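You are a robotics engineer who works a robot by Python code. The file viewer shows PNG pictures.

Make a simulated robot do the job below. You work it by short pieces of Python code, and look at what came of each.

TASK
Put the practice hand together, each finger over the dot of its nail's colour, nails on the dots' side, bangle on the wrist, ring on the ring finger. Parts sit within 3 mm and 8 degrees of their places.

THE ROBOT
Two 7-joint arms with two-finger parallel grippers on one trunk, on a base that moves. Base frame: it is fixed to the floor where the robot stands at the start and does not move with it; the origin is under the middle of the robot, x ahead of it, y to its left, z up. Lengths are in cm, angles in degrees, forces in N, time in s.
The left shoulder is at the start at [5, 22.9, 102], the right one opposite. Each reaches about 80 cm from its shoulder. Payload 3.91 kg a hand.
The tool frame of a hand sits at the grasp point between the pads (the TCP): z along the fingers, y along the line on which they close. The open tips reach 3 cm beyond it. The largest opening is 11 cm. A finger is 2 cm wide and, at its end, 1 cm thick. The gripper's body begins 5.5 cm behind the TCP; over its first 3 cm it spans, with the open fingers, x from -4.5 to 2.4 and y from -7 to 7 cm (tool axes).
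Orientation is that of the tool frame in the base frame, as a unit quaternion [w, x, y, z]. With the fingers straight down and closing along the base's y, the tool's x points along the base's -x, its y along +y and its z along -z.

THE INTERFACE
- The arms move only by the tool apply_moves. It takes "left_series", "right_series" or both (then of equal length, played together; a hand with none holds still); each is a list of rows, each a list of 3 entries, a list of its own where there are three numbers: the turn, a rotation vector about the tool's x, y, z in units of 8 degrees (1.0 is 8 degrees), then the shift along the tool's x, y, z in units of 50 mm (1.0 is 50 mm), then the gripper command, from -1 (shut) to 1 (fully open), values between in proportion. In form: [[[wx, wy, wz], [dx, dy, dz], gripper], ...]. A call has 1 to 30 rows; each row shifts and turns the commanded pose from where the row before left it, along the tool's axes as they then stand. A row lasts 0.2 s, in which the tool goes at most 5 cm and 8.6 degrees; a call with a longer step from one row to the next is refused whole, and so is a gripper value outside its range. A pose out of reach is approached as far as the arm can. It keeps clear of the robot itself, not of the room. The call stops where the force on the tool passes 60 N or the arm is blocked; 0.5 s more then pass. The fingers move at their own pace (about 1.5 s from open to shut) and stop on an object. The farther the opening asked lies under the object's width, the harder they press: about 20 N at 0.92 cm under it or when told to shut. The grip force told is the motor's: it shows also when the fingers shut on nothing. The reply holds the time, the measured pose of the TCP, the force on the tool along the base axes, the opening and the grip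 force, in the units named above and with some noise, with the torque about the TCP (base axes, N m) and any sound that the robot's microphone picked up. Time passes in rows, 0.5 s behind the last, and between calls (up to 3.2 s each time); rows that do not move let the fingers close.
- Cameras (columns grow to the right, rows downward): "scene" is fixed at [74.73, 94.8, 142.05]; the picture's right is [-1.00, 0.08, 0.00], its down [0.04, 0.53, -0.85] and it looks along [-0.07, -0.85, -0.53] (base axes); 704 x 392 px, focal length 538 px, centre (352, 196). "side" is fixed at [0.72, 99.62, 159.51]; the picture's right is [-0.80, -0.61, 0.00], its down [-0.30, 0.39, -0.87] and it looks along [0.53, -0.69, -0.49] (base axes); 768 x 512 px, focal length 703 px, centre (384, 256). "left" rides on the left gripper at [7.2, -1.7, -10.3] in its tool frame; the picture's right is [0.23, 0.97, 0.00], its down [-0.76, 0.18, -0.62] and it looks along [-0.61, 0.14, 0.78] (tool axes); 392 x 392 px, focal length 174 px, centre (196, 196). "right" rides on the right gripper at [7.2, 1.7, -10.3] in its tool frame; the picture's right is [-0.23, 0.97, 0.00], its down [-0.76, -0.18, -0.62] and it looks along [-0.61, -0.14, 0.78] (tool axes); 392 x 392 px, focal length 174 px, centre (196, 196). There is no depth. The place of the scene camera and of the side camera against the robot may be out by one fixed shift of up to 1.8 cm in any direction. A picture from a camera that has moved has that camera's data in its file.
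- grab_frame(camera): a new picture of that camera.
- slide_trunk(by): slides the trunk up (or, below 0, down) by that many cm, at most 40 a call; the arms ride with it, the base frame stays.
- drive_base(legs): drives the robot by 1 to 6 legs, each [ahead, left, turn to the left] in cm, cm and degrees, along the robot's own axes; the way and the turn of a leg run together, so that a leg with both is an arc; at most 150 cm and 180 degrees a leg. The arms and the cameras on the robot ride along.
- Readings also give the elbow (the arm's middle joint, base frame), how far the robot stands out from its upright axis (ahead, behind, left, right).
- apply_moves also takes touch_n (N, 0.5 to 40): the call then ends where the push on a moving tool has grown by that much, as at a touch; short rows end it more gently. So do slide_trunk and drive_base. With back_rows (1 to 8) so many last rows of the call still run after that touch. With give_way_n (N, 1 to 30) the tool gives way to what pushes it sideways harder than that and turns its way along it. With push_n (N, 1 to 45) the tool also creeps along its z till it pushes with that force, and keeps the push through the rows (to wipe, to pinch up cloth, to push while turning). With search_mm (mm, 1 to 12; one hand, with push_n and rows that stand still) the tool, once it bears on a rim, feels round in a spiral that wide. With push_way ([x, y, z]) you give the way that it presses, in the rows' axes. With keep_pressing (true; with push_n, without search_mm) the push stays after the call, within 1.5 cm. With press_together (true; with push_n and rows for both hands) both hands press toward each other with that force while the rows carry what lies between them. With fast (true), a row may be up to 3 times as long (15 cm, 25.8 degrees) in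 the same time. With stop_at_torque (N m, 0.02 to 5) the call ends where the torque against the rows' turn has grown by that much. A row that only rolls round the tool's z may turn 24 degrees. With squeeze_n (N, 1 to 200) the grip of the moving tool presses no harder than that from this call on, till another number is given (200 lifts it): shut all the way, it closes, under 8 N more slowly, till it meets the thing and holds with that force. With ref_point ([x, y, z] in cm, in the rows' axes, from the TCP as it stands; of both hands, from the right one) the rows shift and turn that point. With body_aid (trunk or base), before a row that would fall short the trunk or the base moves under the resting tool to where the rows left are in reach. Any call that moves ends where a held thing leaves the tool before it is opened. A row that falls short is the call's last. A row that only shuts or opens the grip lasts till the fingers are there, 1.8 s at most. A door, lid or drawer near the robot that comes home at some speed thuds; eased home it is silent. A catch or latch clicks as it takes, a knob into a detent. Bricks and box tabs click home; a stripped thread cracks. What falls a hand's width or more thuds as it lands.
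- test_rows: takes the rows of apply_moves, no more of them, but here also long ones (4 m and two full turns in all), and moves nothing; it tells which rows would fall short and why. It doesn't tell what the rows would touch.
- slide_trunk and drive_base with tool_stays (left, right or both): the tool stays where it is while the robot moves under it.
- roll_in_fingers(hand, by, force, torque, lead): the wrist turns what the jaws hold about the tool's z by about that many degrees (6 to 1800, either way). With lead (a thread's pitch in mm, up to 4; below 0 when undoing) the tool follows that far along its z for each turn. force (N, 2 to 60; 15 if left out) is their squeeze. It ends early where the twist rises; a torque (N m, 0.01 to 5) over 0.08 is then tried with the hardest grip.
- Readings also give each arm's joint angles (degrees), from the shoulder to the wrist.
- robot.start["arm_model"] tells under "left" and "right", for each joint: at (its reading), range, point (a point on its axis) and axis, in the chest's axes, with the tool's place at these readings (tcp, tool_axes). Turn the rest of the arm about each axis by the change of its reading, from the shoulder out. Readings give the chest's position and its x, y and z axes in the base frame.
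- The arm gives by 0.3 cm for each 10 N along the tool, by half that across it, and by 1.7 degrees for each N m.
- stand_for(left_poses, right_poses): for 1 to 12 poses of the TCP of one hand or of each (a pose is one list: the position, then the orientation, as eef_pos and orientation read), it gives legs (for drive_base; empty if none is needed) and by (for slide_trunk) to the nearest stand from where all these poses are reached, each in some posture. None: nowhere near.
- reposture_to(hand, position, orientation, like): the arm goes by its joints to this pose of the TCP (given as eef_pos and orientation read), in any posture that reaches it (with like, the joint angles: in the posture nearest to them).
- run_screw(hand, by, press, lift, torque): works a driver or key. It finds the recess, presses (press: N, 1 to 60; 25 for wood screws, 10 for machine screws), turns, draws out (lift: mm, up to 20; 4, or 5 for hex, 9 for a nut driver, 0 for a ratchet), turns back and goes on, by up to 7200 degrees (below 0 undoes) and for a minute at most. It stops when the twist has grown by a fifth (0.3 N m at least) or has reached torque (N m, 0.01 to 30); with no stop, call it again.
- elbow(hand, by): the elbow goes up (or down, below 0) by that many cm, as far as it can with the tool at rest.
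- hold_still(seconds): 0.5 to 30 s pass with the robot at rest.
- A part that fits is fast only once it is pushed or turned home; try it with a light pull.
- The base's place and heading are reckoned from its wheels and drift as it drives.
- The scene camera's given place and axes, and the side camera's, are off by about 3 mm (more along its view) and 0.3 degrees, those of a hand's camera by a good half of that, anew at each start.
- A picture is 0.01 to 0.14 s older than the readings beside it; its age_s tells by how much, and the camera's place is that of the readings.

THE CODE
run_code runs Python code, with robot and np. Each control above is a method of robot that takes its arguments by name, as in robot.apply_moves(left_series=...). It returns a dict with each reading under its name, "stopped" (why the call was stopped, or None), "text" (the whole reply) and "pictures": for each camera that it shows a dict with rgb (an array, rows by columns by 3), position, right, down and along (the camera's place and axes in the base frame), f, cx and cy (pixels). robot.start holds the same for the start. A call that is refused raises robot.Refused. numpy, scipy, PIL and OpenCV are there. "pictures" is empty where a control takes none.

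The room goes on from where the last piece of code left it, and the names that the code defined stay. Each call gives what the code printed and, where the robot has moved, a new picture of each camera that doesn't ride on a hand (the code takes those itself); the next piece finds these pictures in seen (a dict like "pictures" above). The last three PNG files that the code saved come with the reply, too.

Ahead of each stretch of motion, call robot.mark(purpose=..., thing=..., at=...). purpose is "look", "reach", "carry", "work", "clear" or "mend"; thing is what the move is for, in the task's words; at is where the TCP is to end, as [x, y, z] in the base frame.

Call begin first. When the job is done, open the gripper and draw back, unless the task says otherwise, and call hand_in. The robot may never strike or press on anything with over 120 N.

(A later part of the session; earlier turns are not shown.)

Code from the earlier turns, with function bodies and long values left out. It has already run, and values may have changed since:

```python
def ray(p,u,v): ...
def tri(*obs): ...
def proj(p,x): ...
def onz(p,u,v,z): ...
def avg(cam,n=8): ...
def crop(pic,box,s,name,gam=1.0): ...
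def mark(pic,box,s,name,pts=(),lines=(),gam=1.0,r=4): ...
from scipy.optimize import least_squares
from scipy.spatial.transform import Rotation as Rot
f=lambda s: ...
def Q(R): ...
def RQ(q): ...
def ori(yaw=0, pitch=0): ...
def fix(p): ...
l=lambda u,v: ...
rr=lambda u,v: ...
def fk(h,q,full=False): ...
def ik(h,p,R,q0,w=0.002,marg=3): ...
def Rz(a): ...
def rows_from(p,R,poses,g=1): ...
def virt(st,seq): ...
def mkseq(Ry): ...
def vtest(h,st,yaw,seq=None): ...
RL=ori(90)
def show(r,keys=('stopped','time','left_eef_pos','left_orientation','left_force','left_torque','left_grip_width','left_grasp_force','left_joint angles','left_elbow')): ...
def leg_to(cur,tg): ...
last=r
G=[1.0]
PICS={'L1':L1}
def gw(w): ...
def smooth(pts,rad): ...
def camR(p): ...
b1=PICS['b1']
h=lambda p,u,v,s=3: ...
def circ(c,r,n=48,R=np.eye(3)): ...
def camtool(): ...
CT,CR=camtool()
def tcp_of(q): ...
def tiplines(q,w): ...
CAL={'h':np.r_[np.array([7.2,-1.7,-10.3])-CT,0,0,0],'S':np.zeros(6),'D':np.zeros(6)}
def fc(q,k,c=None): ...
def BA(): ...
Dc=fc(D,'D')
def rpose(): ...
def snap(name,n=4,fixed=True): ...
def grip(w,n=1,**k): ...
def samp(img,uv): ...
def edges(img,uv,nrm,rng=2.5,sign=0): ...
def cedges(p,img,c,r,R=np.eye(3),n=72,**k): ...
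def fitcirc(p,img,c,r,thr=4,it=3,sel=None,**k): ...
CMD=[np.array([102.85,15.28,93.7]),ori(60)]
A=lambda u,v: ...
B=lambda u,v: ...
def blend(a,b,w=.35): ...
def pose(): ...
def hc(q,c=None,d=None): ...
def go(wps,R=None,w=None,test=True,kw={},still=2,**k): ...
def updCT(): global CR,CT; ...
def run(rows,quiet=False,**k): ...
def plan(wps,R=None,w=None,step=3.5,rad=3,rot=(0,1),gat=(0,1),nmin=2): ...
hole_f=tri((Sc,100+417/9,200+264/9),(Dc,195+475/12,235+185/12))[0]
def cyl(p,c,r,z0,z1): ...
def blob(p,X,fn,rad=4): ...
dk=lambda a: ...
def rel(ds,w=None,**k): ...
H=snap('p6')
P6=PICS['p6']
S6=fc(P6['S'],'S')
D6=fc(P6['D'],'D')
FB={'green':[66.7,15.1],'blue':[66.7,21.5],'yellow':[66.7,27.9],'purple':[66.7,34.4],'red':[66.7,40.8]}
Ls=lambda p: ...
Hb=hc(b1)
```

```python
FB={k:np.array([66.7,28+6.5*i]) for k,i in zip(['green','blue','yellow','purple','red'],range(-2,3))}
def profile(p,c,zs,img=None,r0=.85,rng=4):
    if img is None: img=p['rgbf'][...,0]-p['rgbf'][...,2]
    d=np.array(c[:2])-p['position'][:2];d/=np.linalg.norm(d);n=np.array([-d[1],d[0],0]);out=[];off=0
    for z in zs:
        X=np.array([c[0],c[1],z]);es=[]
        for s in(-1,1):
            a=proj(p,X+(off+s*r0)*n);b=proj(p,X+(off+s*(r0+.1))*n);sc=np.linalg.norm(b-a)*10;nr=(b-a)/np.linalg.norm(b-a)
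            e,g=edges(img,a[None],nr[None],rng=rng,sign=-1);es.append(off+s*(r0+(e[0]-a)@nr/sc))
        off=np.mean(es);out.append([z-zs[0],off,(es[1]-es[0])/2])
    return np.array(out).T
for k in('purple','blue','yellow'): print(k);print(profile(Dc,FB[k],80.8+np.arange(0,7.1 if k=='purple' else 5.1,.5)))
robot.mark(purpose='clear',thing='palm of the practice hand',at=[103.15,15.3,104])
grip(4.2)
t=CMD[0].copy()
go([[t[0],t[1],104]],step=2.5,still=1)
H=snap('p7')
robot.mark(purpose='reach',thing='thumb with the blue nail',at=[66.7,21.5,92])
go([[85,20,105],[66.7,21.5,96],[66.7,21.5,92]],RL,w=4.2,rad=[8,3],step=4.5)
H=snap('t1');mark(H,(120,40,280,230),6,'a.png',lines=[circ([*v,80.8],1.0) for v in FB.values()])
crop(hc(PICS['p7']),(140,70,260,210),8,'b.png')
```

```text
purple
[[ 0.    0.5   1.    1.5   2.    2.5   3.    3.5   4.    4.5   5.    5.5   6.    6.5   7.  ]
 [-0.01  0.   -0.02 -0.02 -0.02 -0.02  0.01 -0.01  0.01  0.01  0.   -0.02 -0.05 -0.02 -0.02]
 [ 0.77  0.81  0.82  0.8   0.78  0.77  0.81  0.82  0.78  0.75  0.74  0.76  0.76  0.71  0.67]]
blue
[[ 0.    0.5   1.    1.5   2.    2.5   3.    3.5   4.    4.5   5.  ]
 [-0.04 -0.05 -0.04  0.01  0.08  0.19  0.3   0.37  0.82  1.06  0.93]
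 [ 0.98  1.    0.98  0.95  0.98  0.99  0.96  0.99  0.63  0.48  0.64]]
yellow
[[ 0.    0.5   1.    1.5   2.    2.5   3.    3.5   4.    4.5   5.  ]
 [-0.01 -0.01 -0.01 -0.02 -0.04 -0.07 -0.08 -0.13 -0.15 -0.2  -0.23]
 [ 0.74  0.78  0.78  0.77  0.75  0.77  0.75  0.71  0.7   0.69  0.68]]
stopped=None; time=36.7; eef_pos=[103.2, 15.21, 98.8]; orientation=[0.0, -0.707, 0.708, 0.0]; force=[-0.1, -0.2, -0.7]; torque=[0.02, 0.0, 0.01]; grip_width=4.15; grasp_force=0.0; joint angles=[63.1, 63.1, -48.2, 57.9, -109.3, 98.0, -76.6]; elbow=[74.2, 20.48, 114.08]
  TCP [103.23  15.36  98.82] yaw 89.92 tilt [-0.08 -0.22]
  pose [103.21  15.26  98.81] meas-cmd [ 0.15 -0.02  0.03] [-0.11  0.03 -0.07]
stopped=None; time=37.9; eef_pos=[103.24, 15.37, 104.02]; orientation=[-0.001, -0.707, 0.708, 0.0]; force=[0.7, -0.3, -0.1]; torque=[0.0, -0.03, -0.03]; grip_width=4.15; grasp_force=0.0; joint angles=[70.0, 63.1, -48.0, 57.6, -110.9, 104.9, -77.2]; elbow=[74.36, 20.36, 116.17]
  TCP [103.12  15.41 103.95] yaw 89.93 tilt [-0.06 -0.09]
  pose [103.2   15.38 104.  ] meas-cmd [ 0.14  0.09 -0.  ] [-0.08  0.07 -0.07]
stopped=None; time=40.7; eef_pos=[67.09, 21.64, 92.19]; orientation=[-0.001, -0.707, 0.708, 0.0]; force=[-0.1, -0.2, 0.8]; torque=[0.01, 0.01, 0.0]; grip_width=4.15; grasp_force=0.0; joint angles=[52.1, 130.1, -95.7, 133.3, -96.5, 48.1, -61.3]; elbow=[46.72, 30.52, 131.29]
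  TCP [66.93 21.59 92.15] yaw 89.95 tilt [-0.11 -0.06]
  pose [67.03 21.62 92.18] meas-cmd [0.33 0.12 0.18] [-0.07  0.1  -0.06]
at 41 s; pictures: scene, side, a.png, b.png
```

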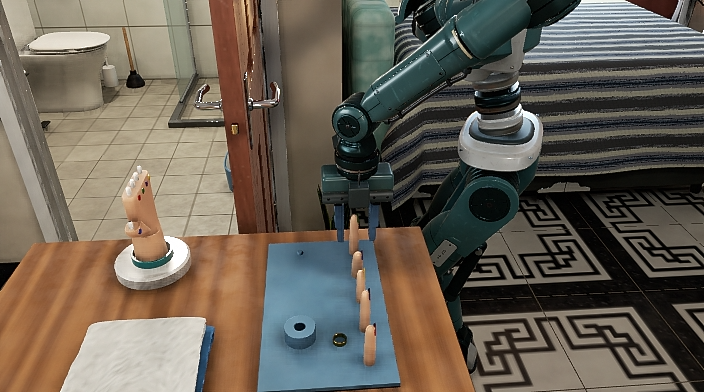

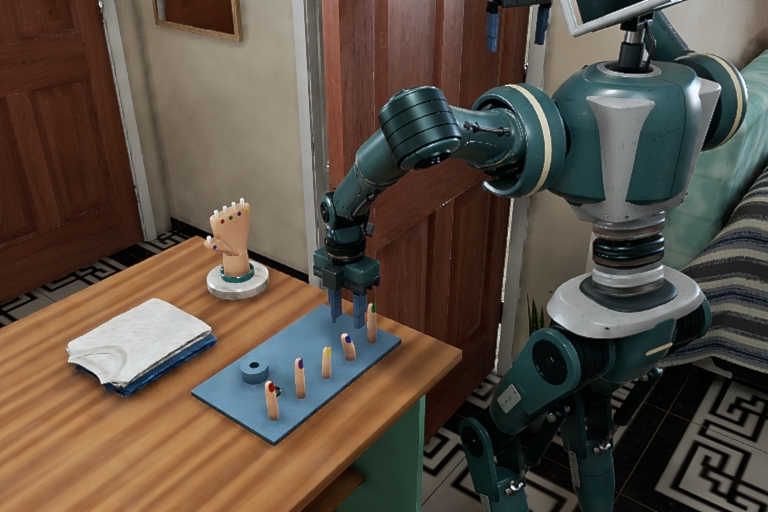

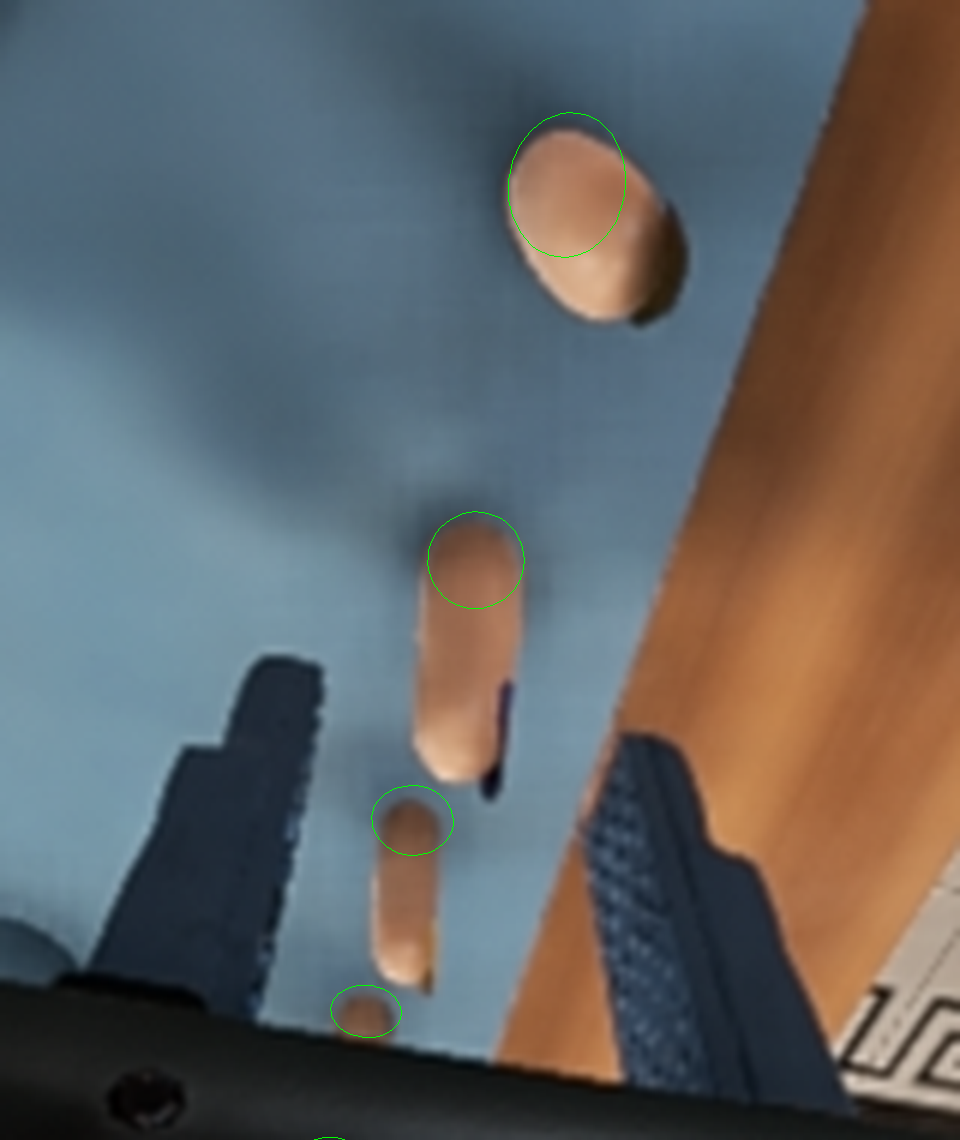

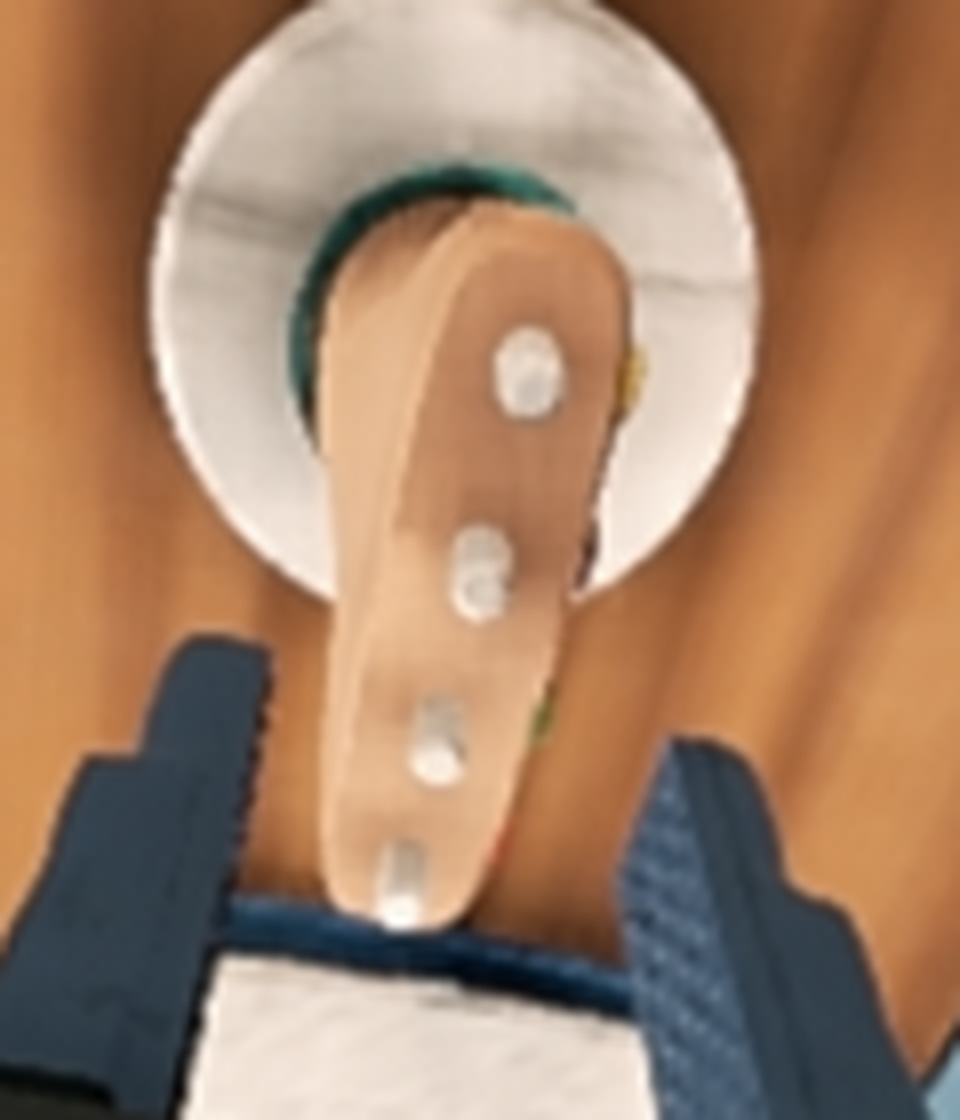

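```python
t=pose()[0];CMD[0]=CMD[0]+.6*(t-CMD[0])
robot.mark(purpose='reach',thing='thumb with the blue nail',at=[66.74,21.8,84.8])
go([[66.74,21.8,89.5],[66.74,21.8,84.8]],RL,w=3.4,step=2.2,rad=1.5)
H=snap('t2');t,R=H['T']
def fitfoot(p,c,r,z,zs=(.5,.8,1.1,1.4)):
    pr=profile(p,c,z+np.array(zs),r0=r,rng=3);return pr
print(fitfoot(H,FB['blue'],1.0,80.8))
mark(H,(150,110,250,225),9,'a.png',lines=[circ([*FB['blue'],80.8],1.0),circ([t[0],FB['blue'][1],82.3],1.0)]+tiplines(H,H['w'])[:0])
crop(H['S'],(325,215,390,290),12,'b.png',.8)
```

```text
stopped=None; time=42.4; eef_pos=[66.65, 21.55, 84.69]; orientation=[0.001, 0.707, -0.707, 0.0]; force=[1.0, -0.3, 0.5]; torque=[0.0, 0.02, 0.04]; grip_width=3.47; grasp_force=0.1; joint angles=[52.7, 118.6, -108.4, 126.9, -110.5, 38.8, -50.6]; elbow=[51.28, 31.65, 127.39]
  TCP [66.64 21.63 84.76] yaw 90.04 tilt [-0.14 -0.12]
  pose [66.64 21.58 84.71] meas-cmd [-0.1  -0.22 -0.09] [-0.1   0.11  0.02]
[[0.   0.3  0.6  0.9 ]
 [0.02 0.03 0.02 0.01]
 [0.99 0.97 0.96 0.94]]
at 42 s; pictures: scene, side, a.png, b.png
```

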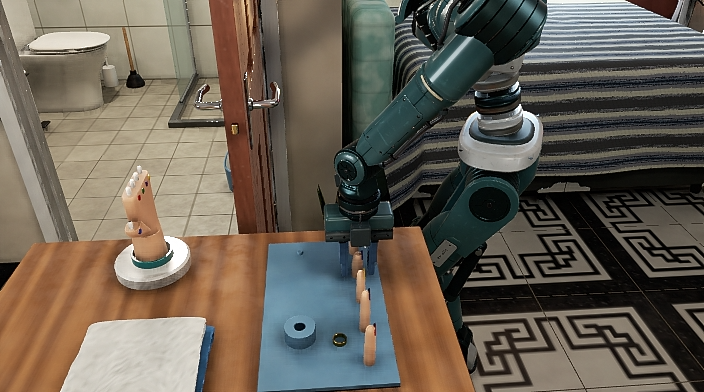

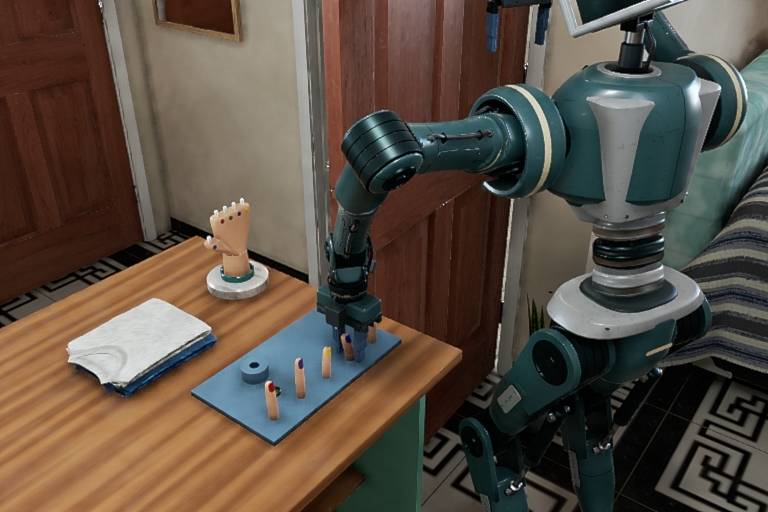

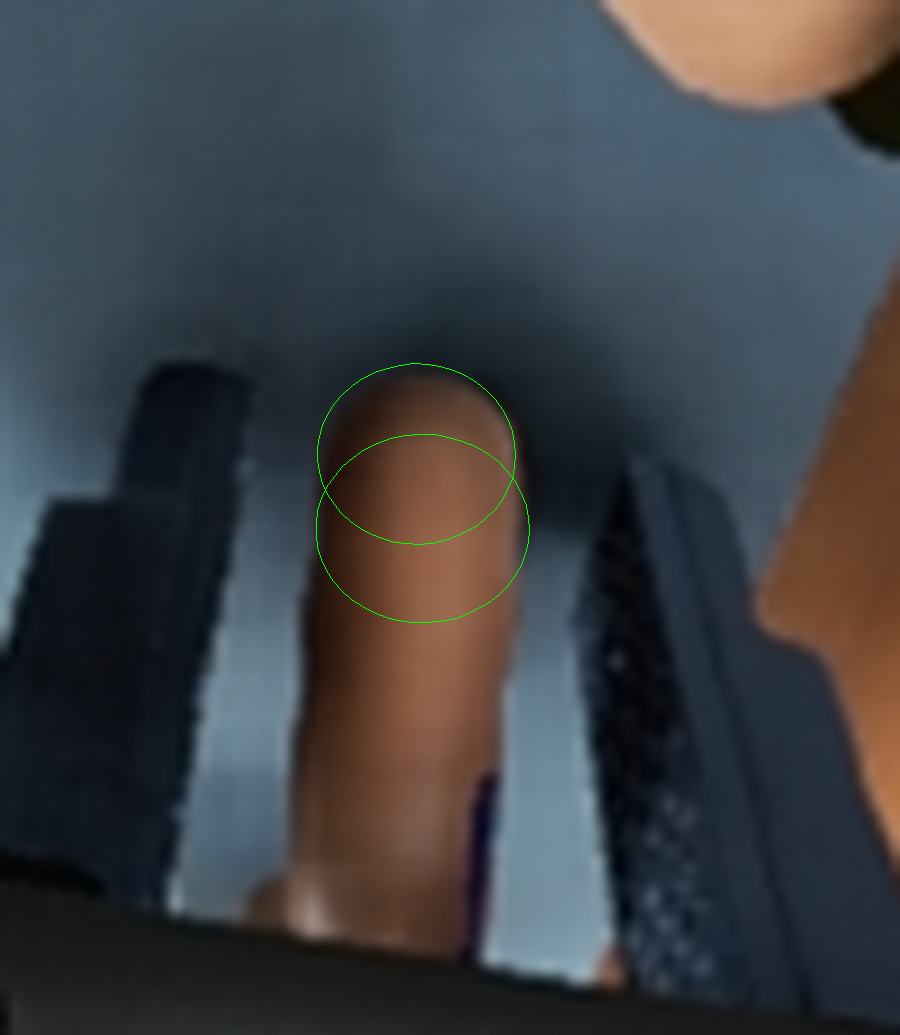

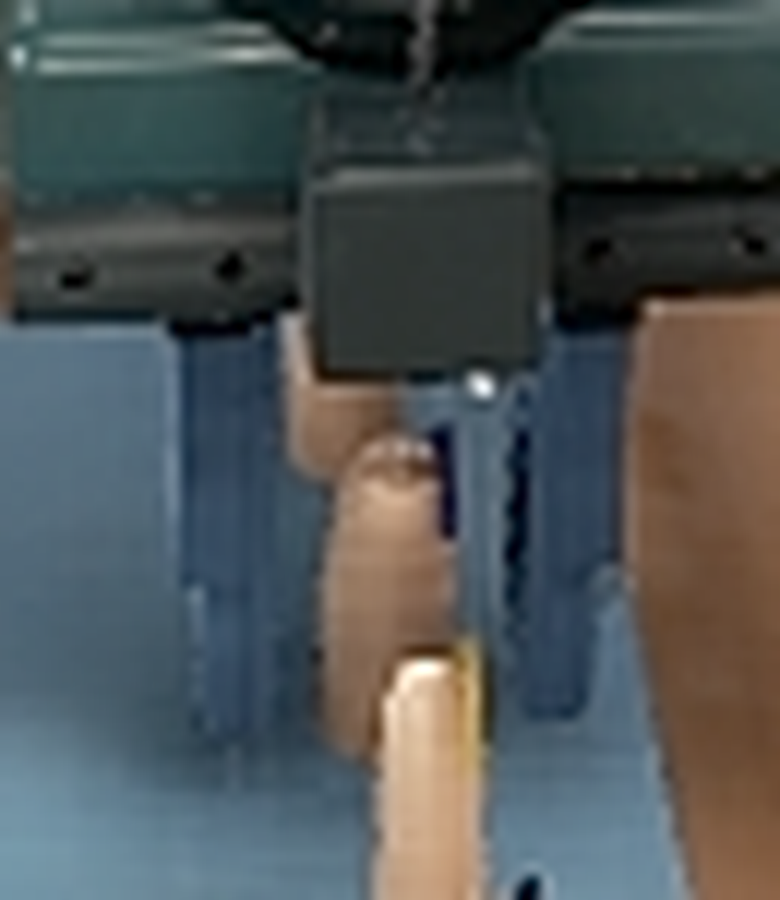

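```python
grip(0,squeeze_n=30)
H=snap('t3')
assert 1.6<last['left_grip_width']<2.3
robot.mark(purpose='carry',thing='thumb with the blue nail',at=[66.65,21.6,88.5])
rel([[0,0,.3],[0,0,.5],[0,0,.7],[0,0,1.0],[0,0,.8],[0,0,.5]])
H=snap('t4')
crop(H,(150,90,250,225),8,'a.png',.8);crop(H['S'],(325,205,390,290),10,'b.png',.8);crop(H['D'],(310,280,390,370),10,'c.png',.8)
```

```text
stopped=None; time=43.2; eef_pos=[66.66, 21.55, 84.7]; orientation=[0.001, 0.707, -0.707, 0.0]; force=[0.0, 0.1, -0.2]; torque=[-0.01, 0.01, -0.01]; grip_width=1.97; grasp_force=20.1; joint angles=[52.7, 118.6, -108.4, 126.9, -110.5, 38.8, -50.6]; elbow=[51.28, 31.65, 127.39]
  TCP [66.65 21.63 84.78] yaw 90.04 tilt [-0.12 -0.11]
  pose [66.66 21.58 84.73] meas-cmd [-0.05 -0.13 -0.04] [-0.07  0.07  0.02]
stopped=None; time=44.9; eef_pos=[66.53, 21.73, 88.46]; orientation=[-0.001, -0.707, 0.708, 0.0]; force=[-0.1, 0.1, 1.1]; torque=[-0.01, 0.05, -0.01]; grip_width=1.97; grasp_force=20.1; joint angles=[51.2, 125.1, -101.9, 130.8, -103.4, 42.5, -56.6]; elbow=[49.1, 31.32, 129.73]
  TCP [66.37 21.69 88.46] yaw 89.94 tilt [-0.16 -0.17]
  pose [66.47 21.72 88.46] meas-cmd [-0.23  0.01 -0.11] [-0.1   0.09 -0.08]
at 45 s; pictures: scene, side, a.png, b.png, c.png
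```

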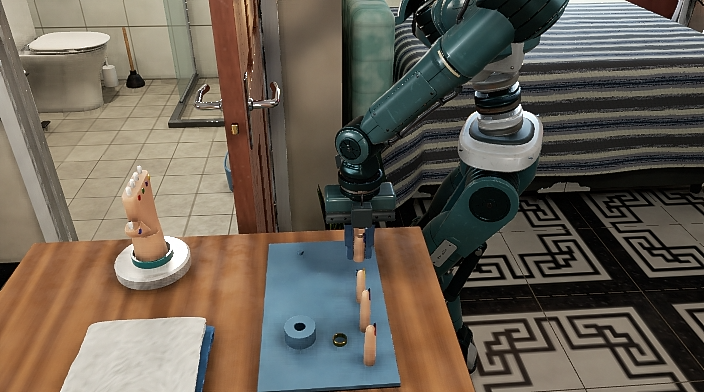

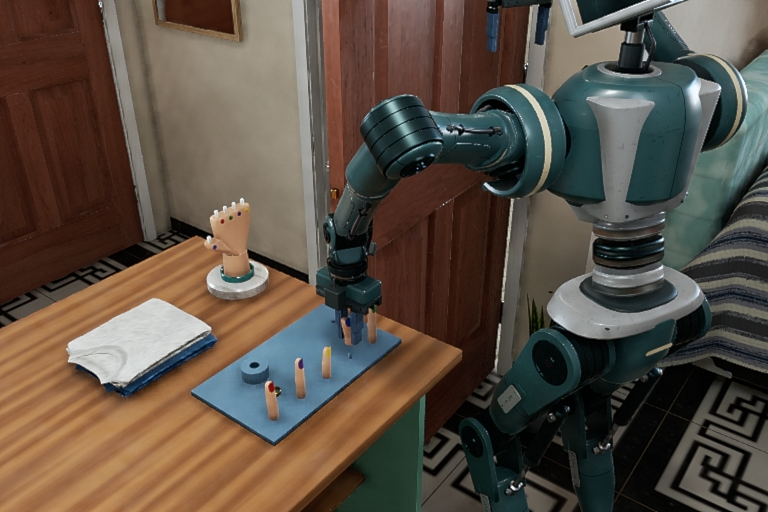

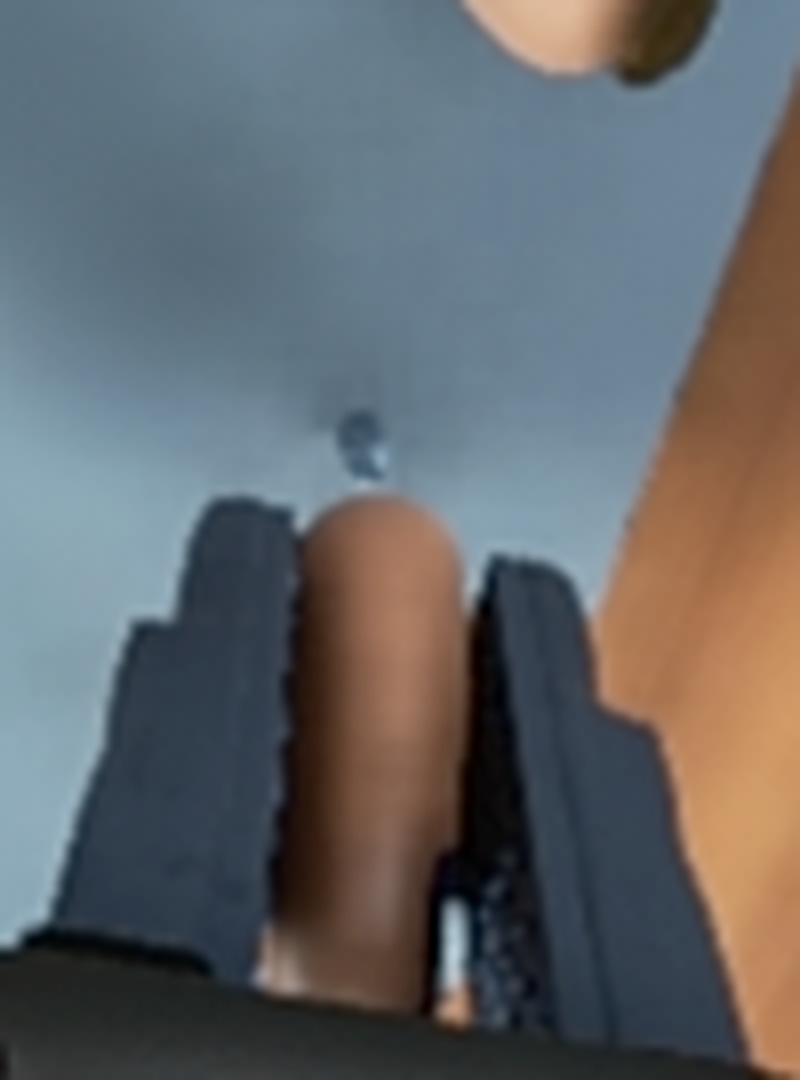

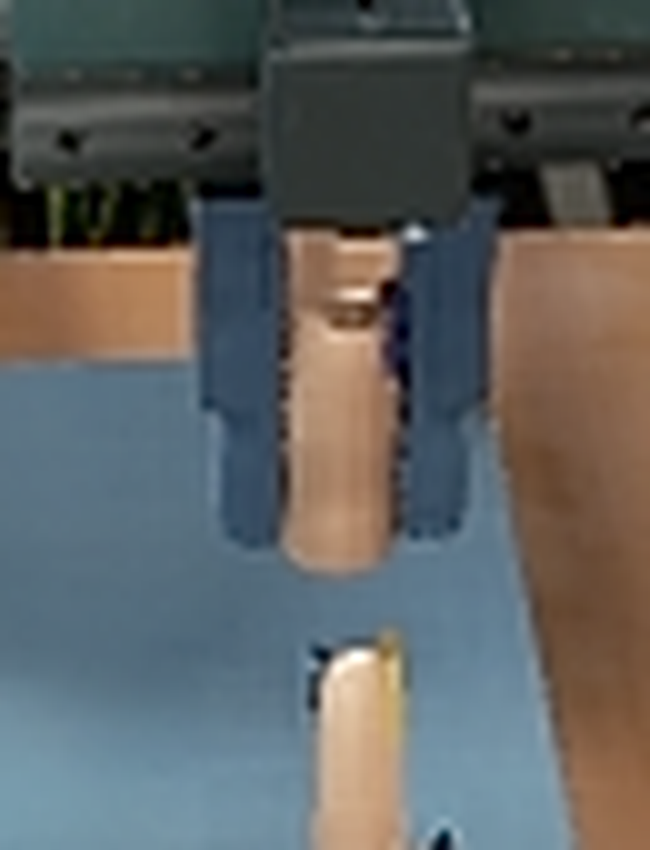

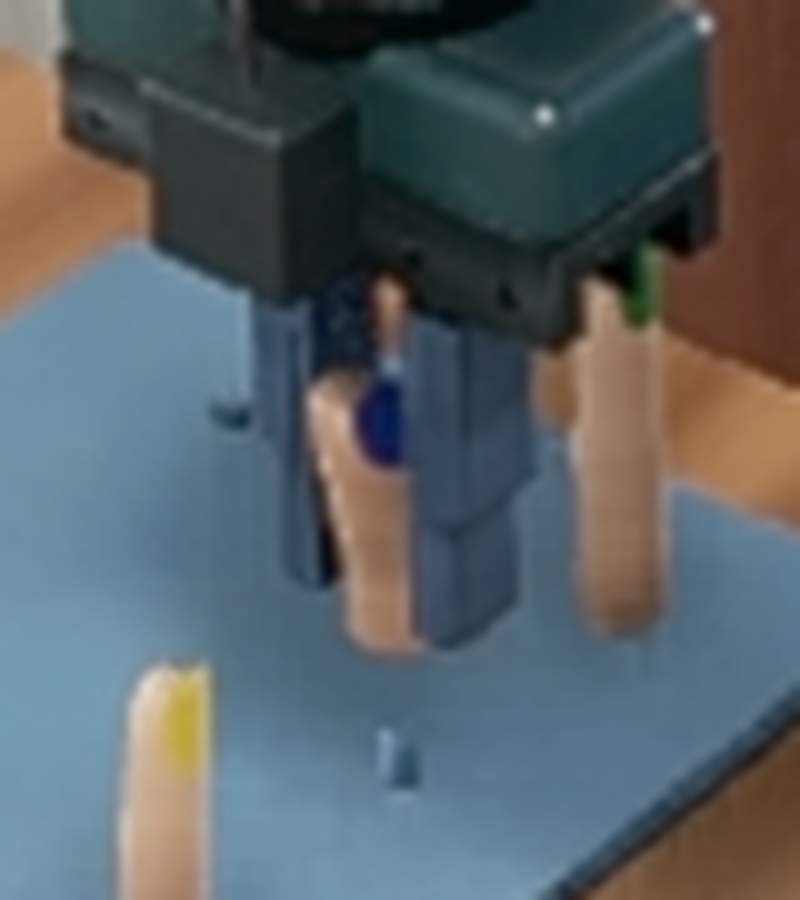

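```python
def toolcam(q):
    o=dict(q);c=CAL['h'];o['position']=CT+c[:3];M=Rot.from_rotvec(c[3:],degrees=True).as_matrix()@CR
    # tool-fixed frame with base-like axes (yaw 90), origin at the TCP
    o['position']=RL@o['position'];o['right'],o['down'],o['along']=(RL@M).T;return o
def foot(q,r,z):
    p=toolcam(q);I=p['rgbf'];img=100*(I[...,0]-I[...,2])/(I.sum(2)/3+20)
    c0=proj(p,[0,0,z])
    e,g=cedges(p,img,np.array([0,0,z]),r,sign=-1,rng=3);m=(g>3)&(e[:,1]<c0[1]-2)
    X=np.array([onz(p,u,v,z) for u,v in e[m]])
    s=least_squares(lambda x:np.linalg.norm(X[:,:2]-x,axis=1)-r,[0,0],loss='cauchy',f_scale=.03)
    return s.x,float(np.median(abs(s.fun))),int(m.sum())
for n in('t2','t3','t4'): print(n,foot(PICS[n],.97,-3.8))
H=hc(PICS['t4']);print('mat pin',onz(H,150+363/8,90+446/8,81.3),H['T'][0], tri((H,150+363/8,90+446/8),(Dc,310+398/10,280+760/10)))
wh=lambda a:a[...,2]/(a[...,0]+5)
for n,ps,s,o in[('p7',[(529,372),(482,573),(438,742),(403,886)],8,(140,70)),('p6',[(590,483),(542,662),(498,811)],6,(110,60))]:
    H=hc(PICS[n]);print(n,[onz(*blob(H,(o[0]+u/s,o[1]+v/s),wh,rad=9 if n=='p7' else 11),98.3) for u,v in ps])
P7=PICS['t1'];S7=fc(P7['S'],'S');D7=fc(P7['D'],'D')
PG={k:np.array([hole_f[0],hole_f[1]+dy,z]) for k,dy,z in[('yellow',-3.45,97.75),('purple',-1.15,97.75),('green',1.15,97.75),('red',3.45,97.75),('blue',6.1,92.95)]}
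Lp=sum([[circ(v,.38),circ(v+[0,0,1.2],.3)] for v in PG.values()],[])
mark(S7,(112,158,168,245),12,'a.png',lines=Lp);mark(D7,(198,192,258,262),15,'b.png',lines=Lp)
```

```text
t2 (array([-0.05, -0.1 ]), 0.0069087831621494344, 32)
t3 (array([-0.11, -0.1 ]), 0.007071260340796415, 31)
t4 (array([-0.06,  0.01]), 0.0124081821056658, 30)
mat pin [66.64 21.55 81.3 ] [66.47 21.72 88.46] (array([66.66, 21.58, 81.28]), [0.03620073539840073, 0.036200735398413945])
p7 [array([103.18,  11.9 ,  98.3 ]), array([103.17,  14.22,  98.3 ]), array([103.13,  16.59,  98.3 ]), array([102.52,  19.79,  98.3 ])]
p6 [array([103.12,  11.92,  98.3 ]), array([103.07,  14.12,  98.3 ]), array([103.07,  16.63,  98.3 ])]
at 45 s; pictures: a.png, b.png
```

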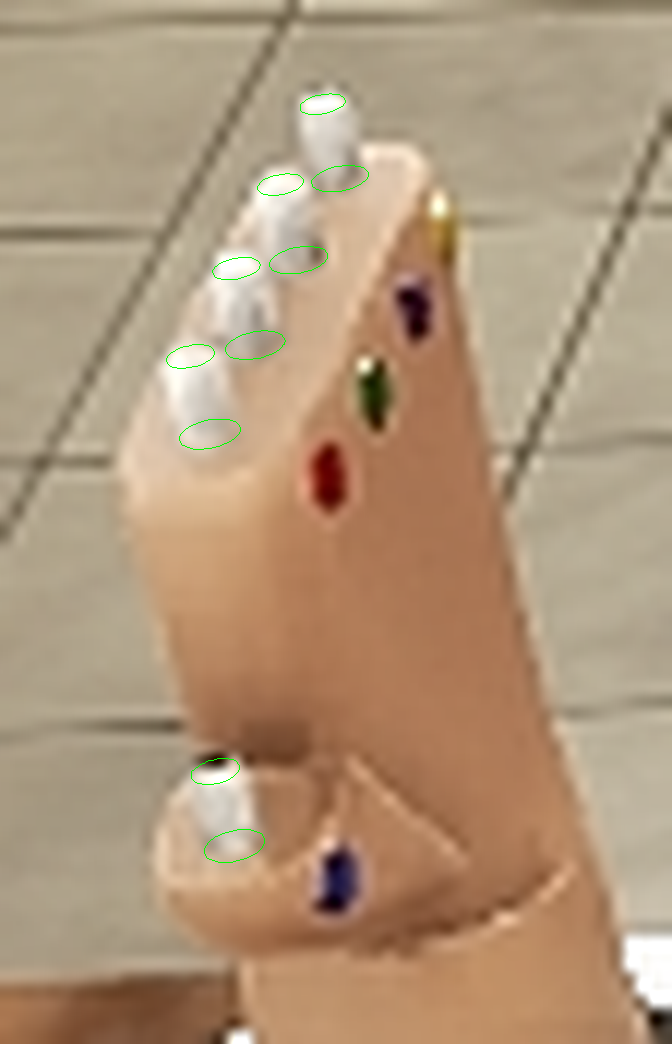

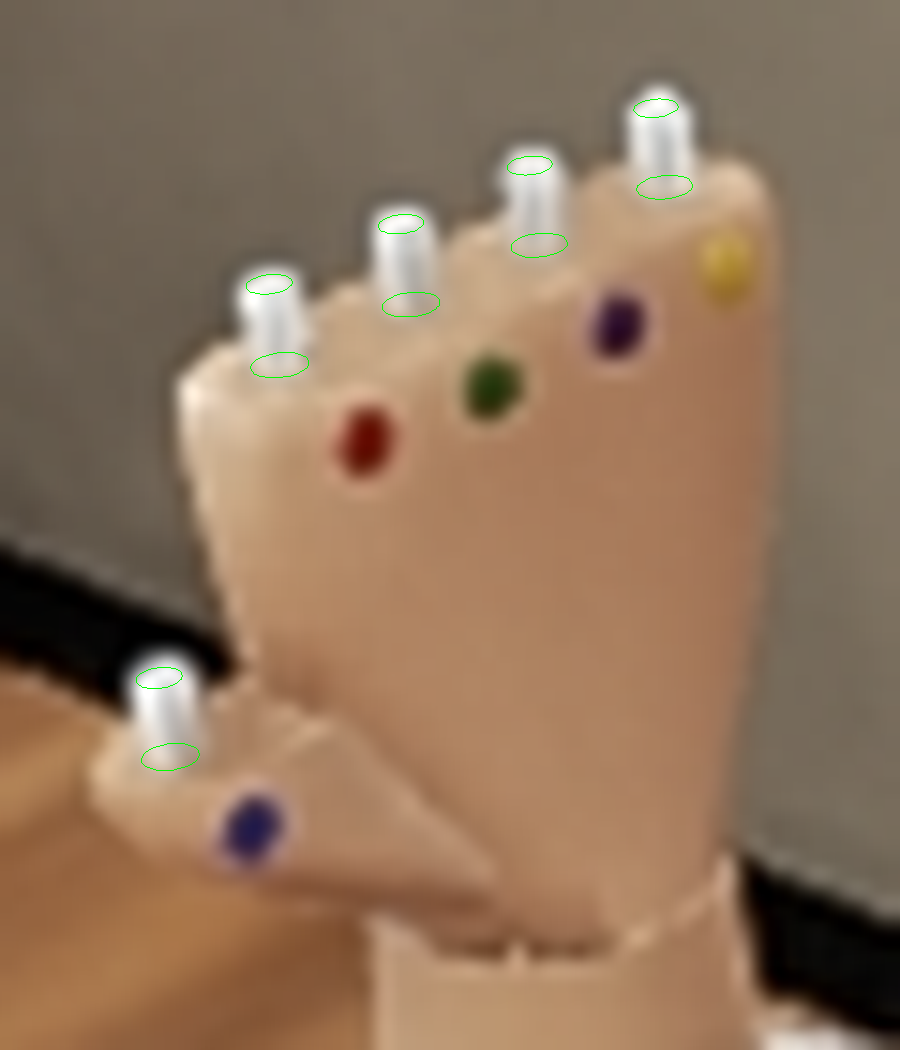

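```python
PG={k:v+[0,0,.1] for k,v in PG.items()}
PR={k:np.array([103.13,v[1]-hole_f[1]+15.38,v[2]]) for k,v in PG.items()}
robot.mark(purpose='carry',thing='thumb with the blue nail',at=[103.18,21.48,99.1])
go([[72,22,96],[102,23,103.5],[103.18,21.48,100.8],[103.18,21.48,99.1]],RL,rad=[6,3,1],step=4.0)
H=snap('t5')
def look(n,k,r,zoom=22):
    H=hc(PICS[n]);Sx=fc(H['S'],'S');Dx=fc(H['D'],'D');v=PG[k]
    for p,fn in((Sx,'a.png'),(Dx,'b.png')):
        u,w=proj(p,v+[0,0,1.8]).astype(int)
        mark(p,(u-18,w-20,u+18,w+18),zoom,fn,lines=cyl(p,v,r,v[2],v[2]+4)+[circ(v,.38),circ(v+[0,0,1.2],.3)],gam=.8)
    v=PR[k];mark(H,(150,70,260,225),7,'c.png',lines=sum([[circ(v,.38),circ(v+[0,0,1.2],.3)] for v in PR.values()],[]),gam=.8)
look('t5','blue',1.0)
```

```text
stopped=None; time=47.9; eef_pos=[103.1, 21.22, 98.95]; orientation=[0.001, 0.707, -0.707, 0.0]; force=[-1.4, 0.2, 0.1]; torque=[0.01, 0.0, -0.02]; grip_width=1.97; grasp_force=19.9; joint angles=[67.5, 66.6, -54.6, 49.7, -106.0, 95.4, -86.0]; elbow=[73.26, 21.75, 115.86]
  TCP [103.08  21.24  99.03] yaw 90.01 tilt [-0.07 -0.23]
  pose [103.09  21.23  98.98] meas-cmd [-0.09 -0.25 -0.12] [-0.15  0.08  0.  ]
at 48 s; pictures: scene, side, a.png, b.png, c.png
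```

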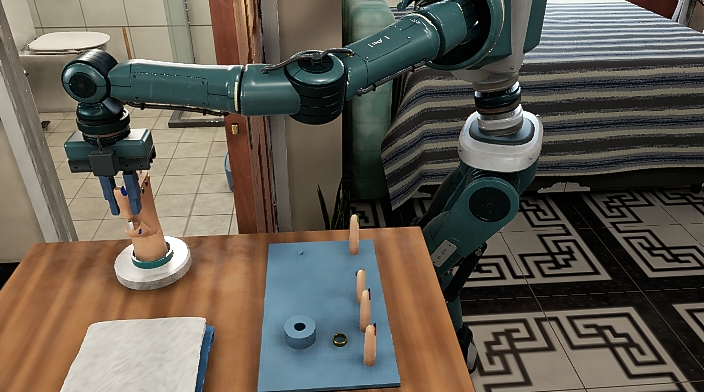

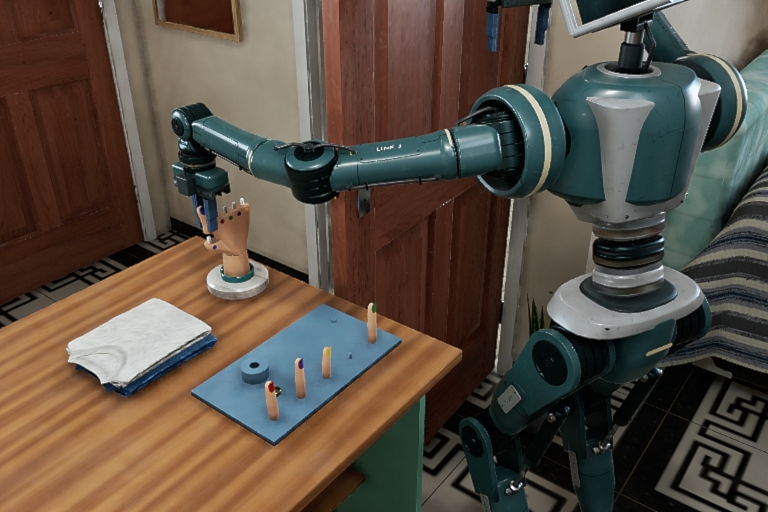

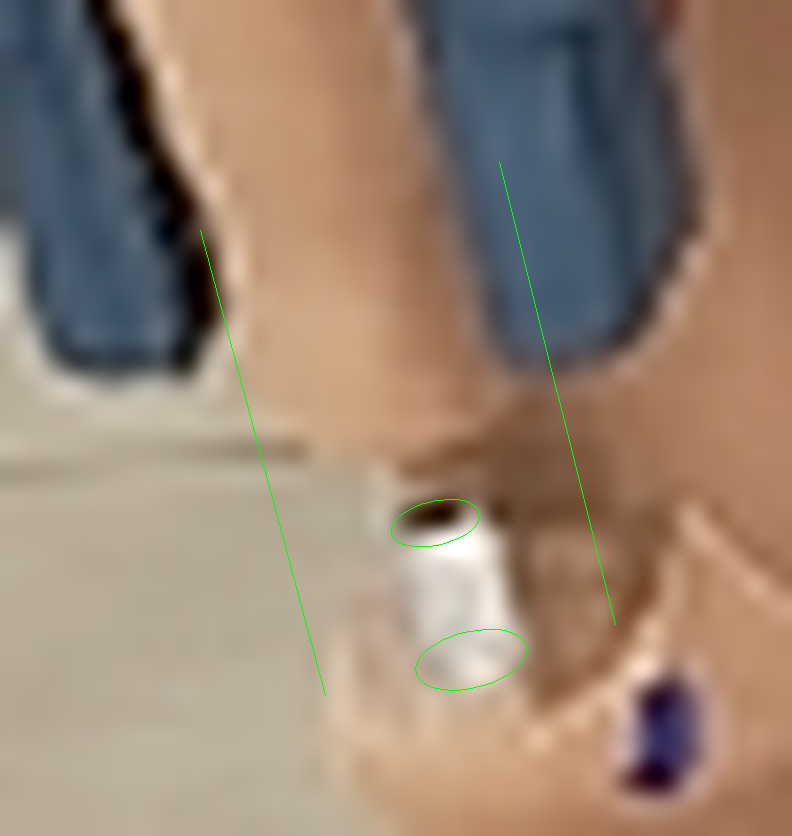

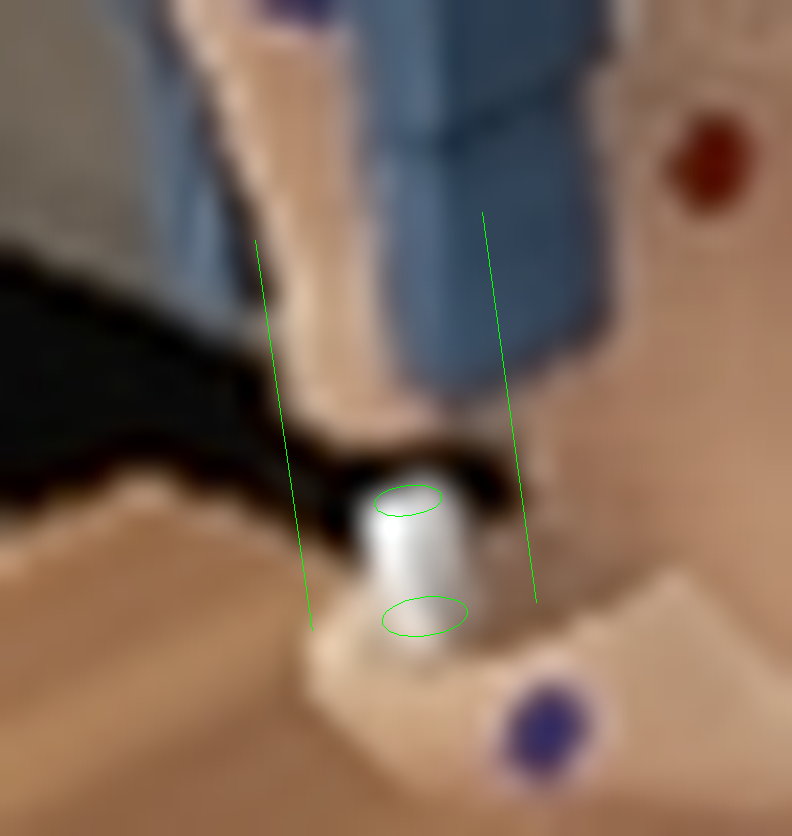

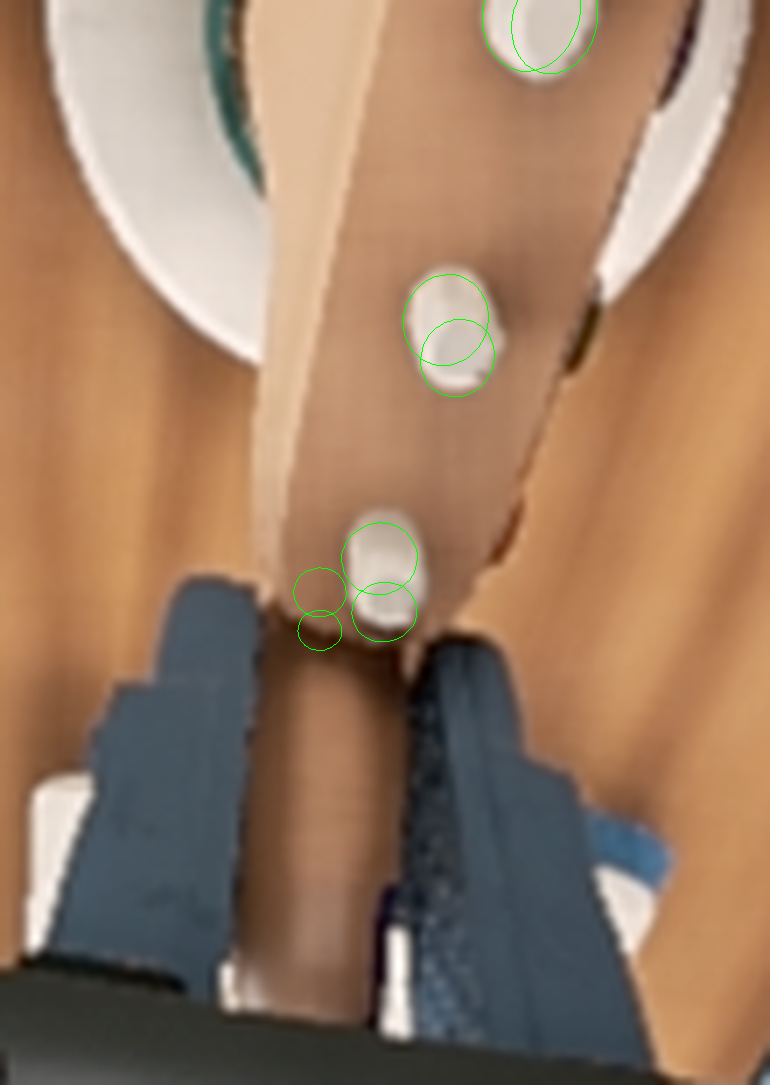

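```python
robot.mark(purpose='carry',thing='thumb with the blue nail',at=[103.18,21.32,97.0])
rel([[.05,.05,-.15],[.04,.04,-.25]]+[[0,0,-.25]]*9,touch_n=6)
H=snap('t6');look('t6','blue',1.0)
```

```text
stopped=None; time=50.4; eef_pos=[103.12, 21.49, 96.67]; orientation=[-0.001, -0.707, 0.708, 0.001]; force=[-2.3, 2.1, 3.1]; torque=[0.04, 0.09, 0.02]; grip_width=1.97; grasp_force=20.3; joint angles=[64.9, 65.9, -55.0, 48.3, -105.3, 92.3, -86.6]; elbow=[73.45, 21.2, 115.05]
  TCP [103.01  21.51  96.65] yaw 89.91 tilt [-0.27 -0.04]
['heard: snap']
  pose [103.08  21.5   96.66] meas-cmd [-0.15  0.03  0.26] [ 0.02  0.2  -0.09]
at 50 s; pictures: scene, side, a.png, b.png, c.png
```

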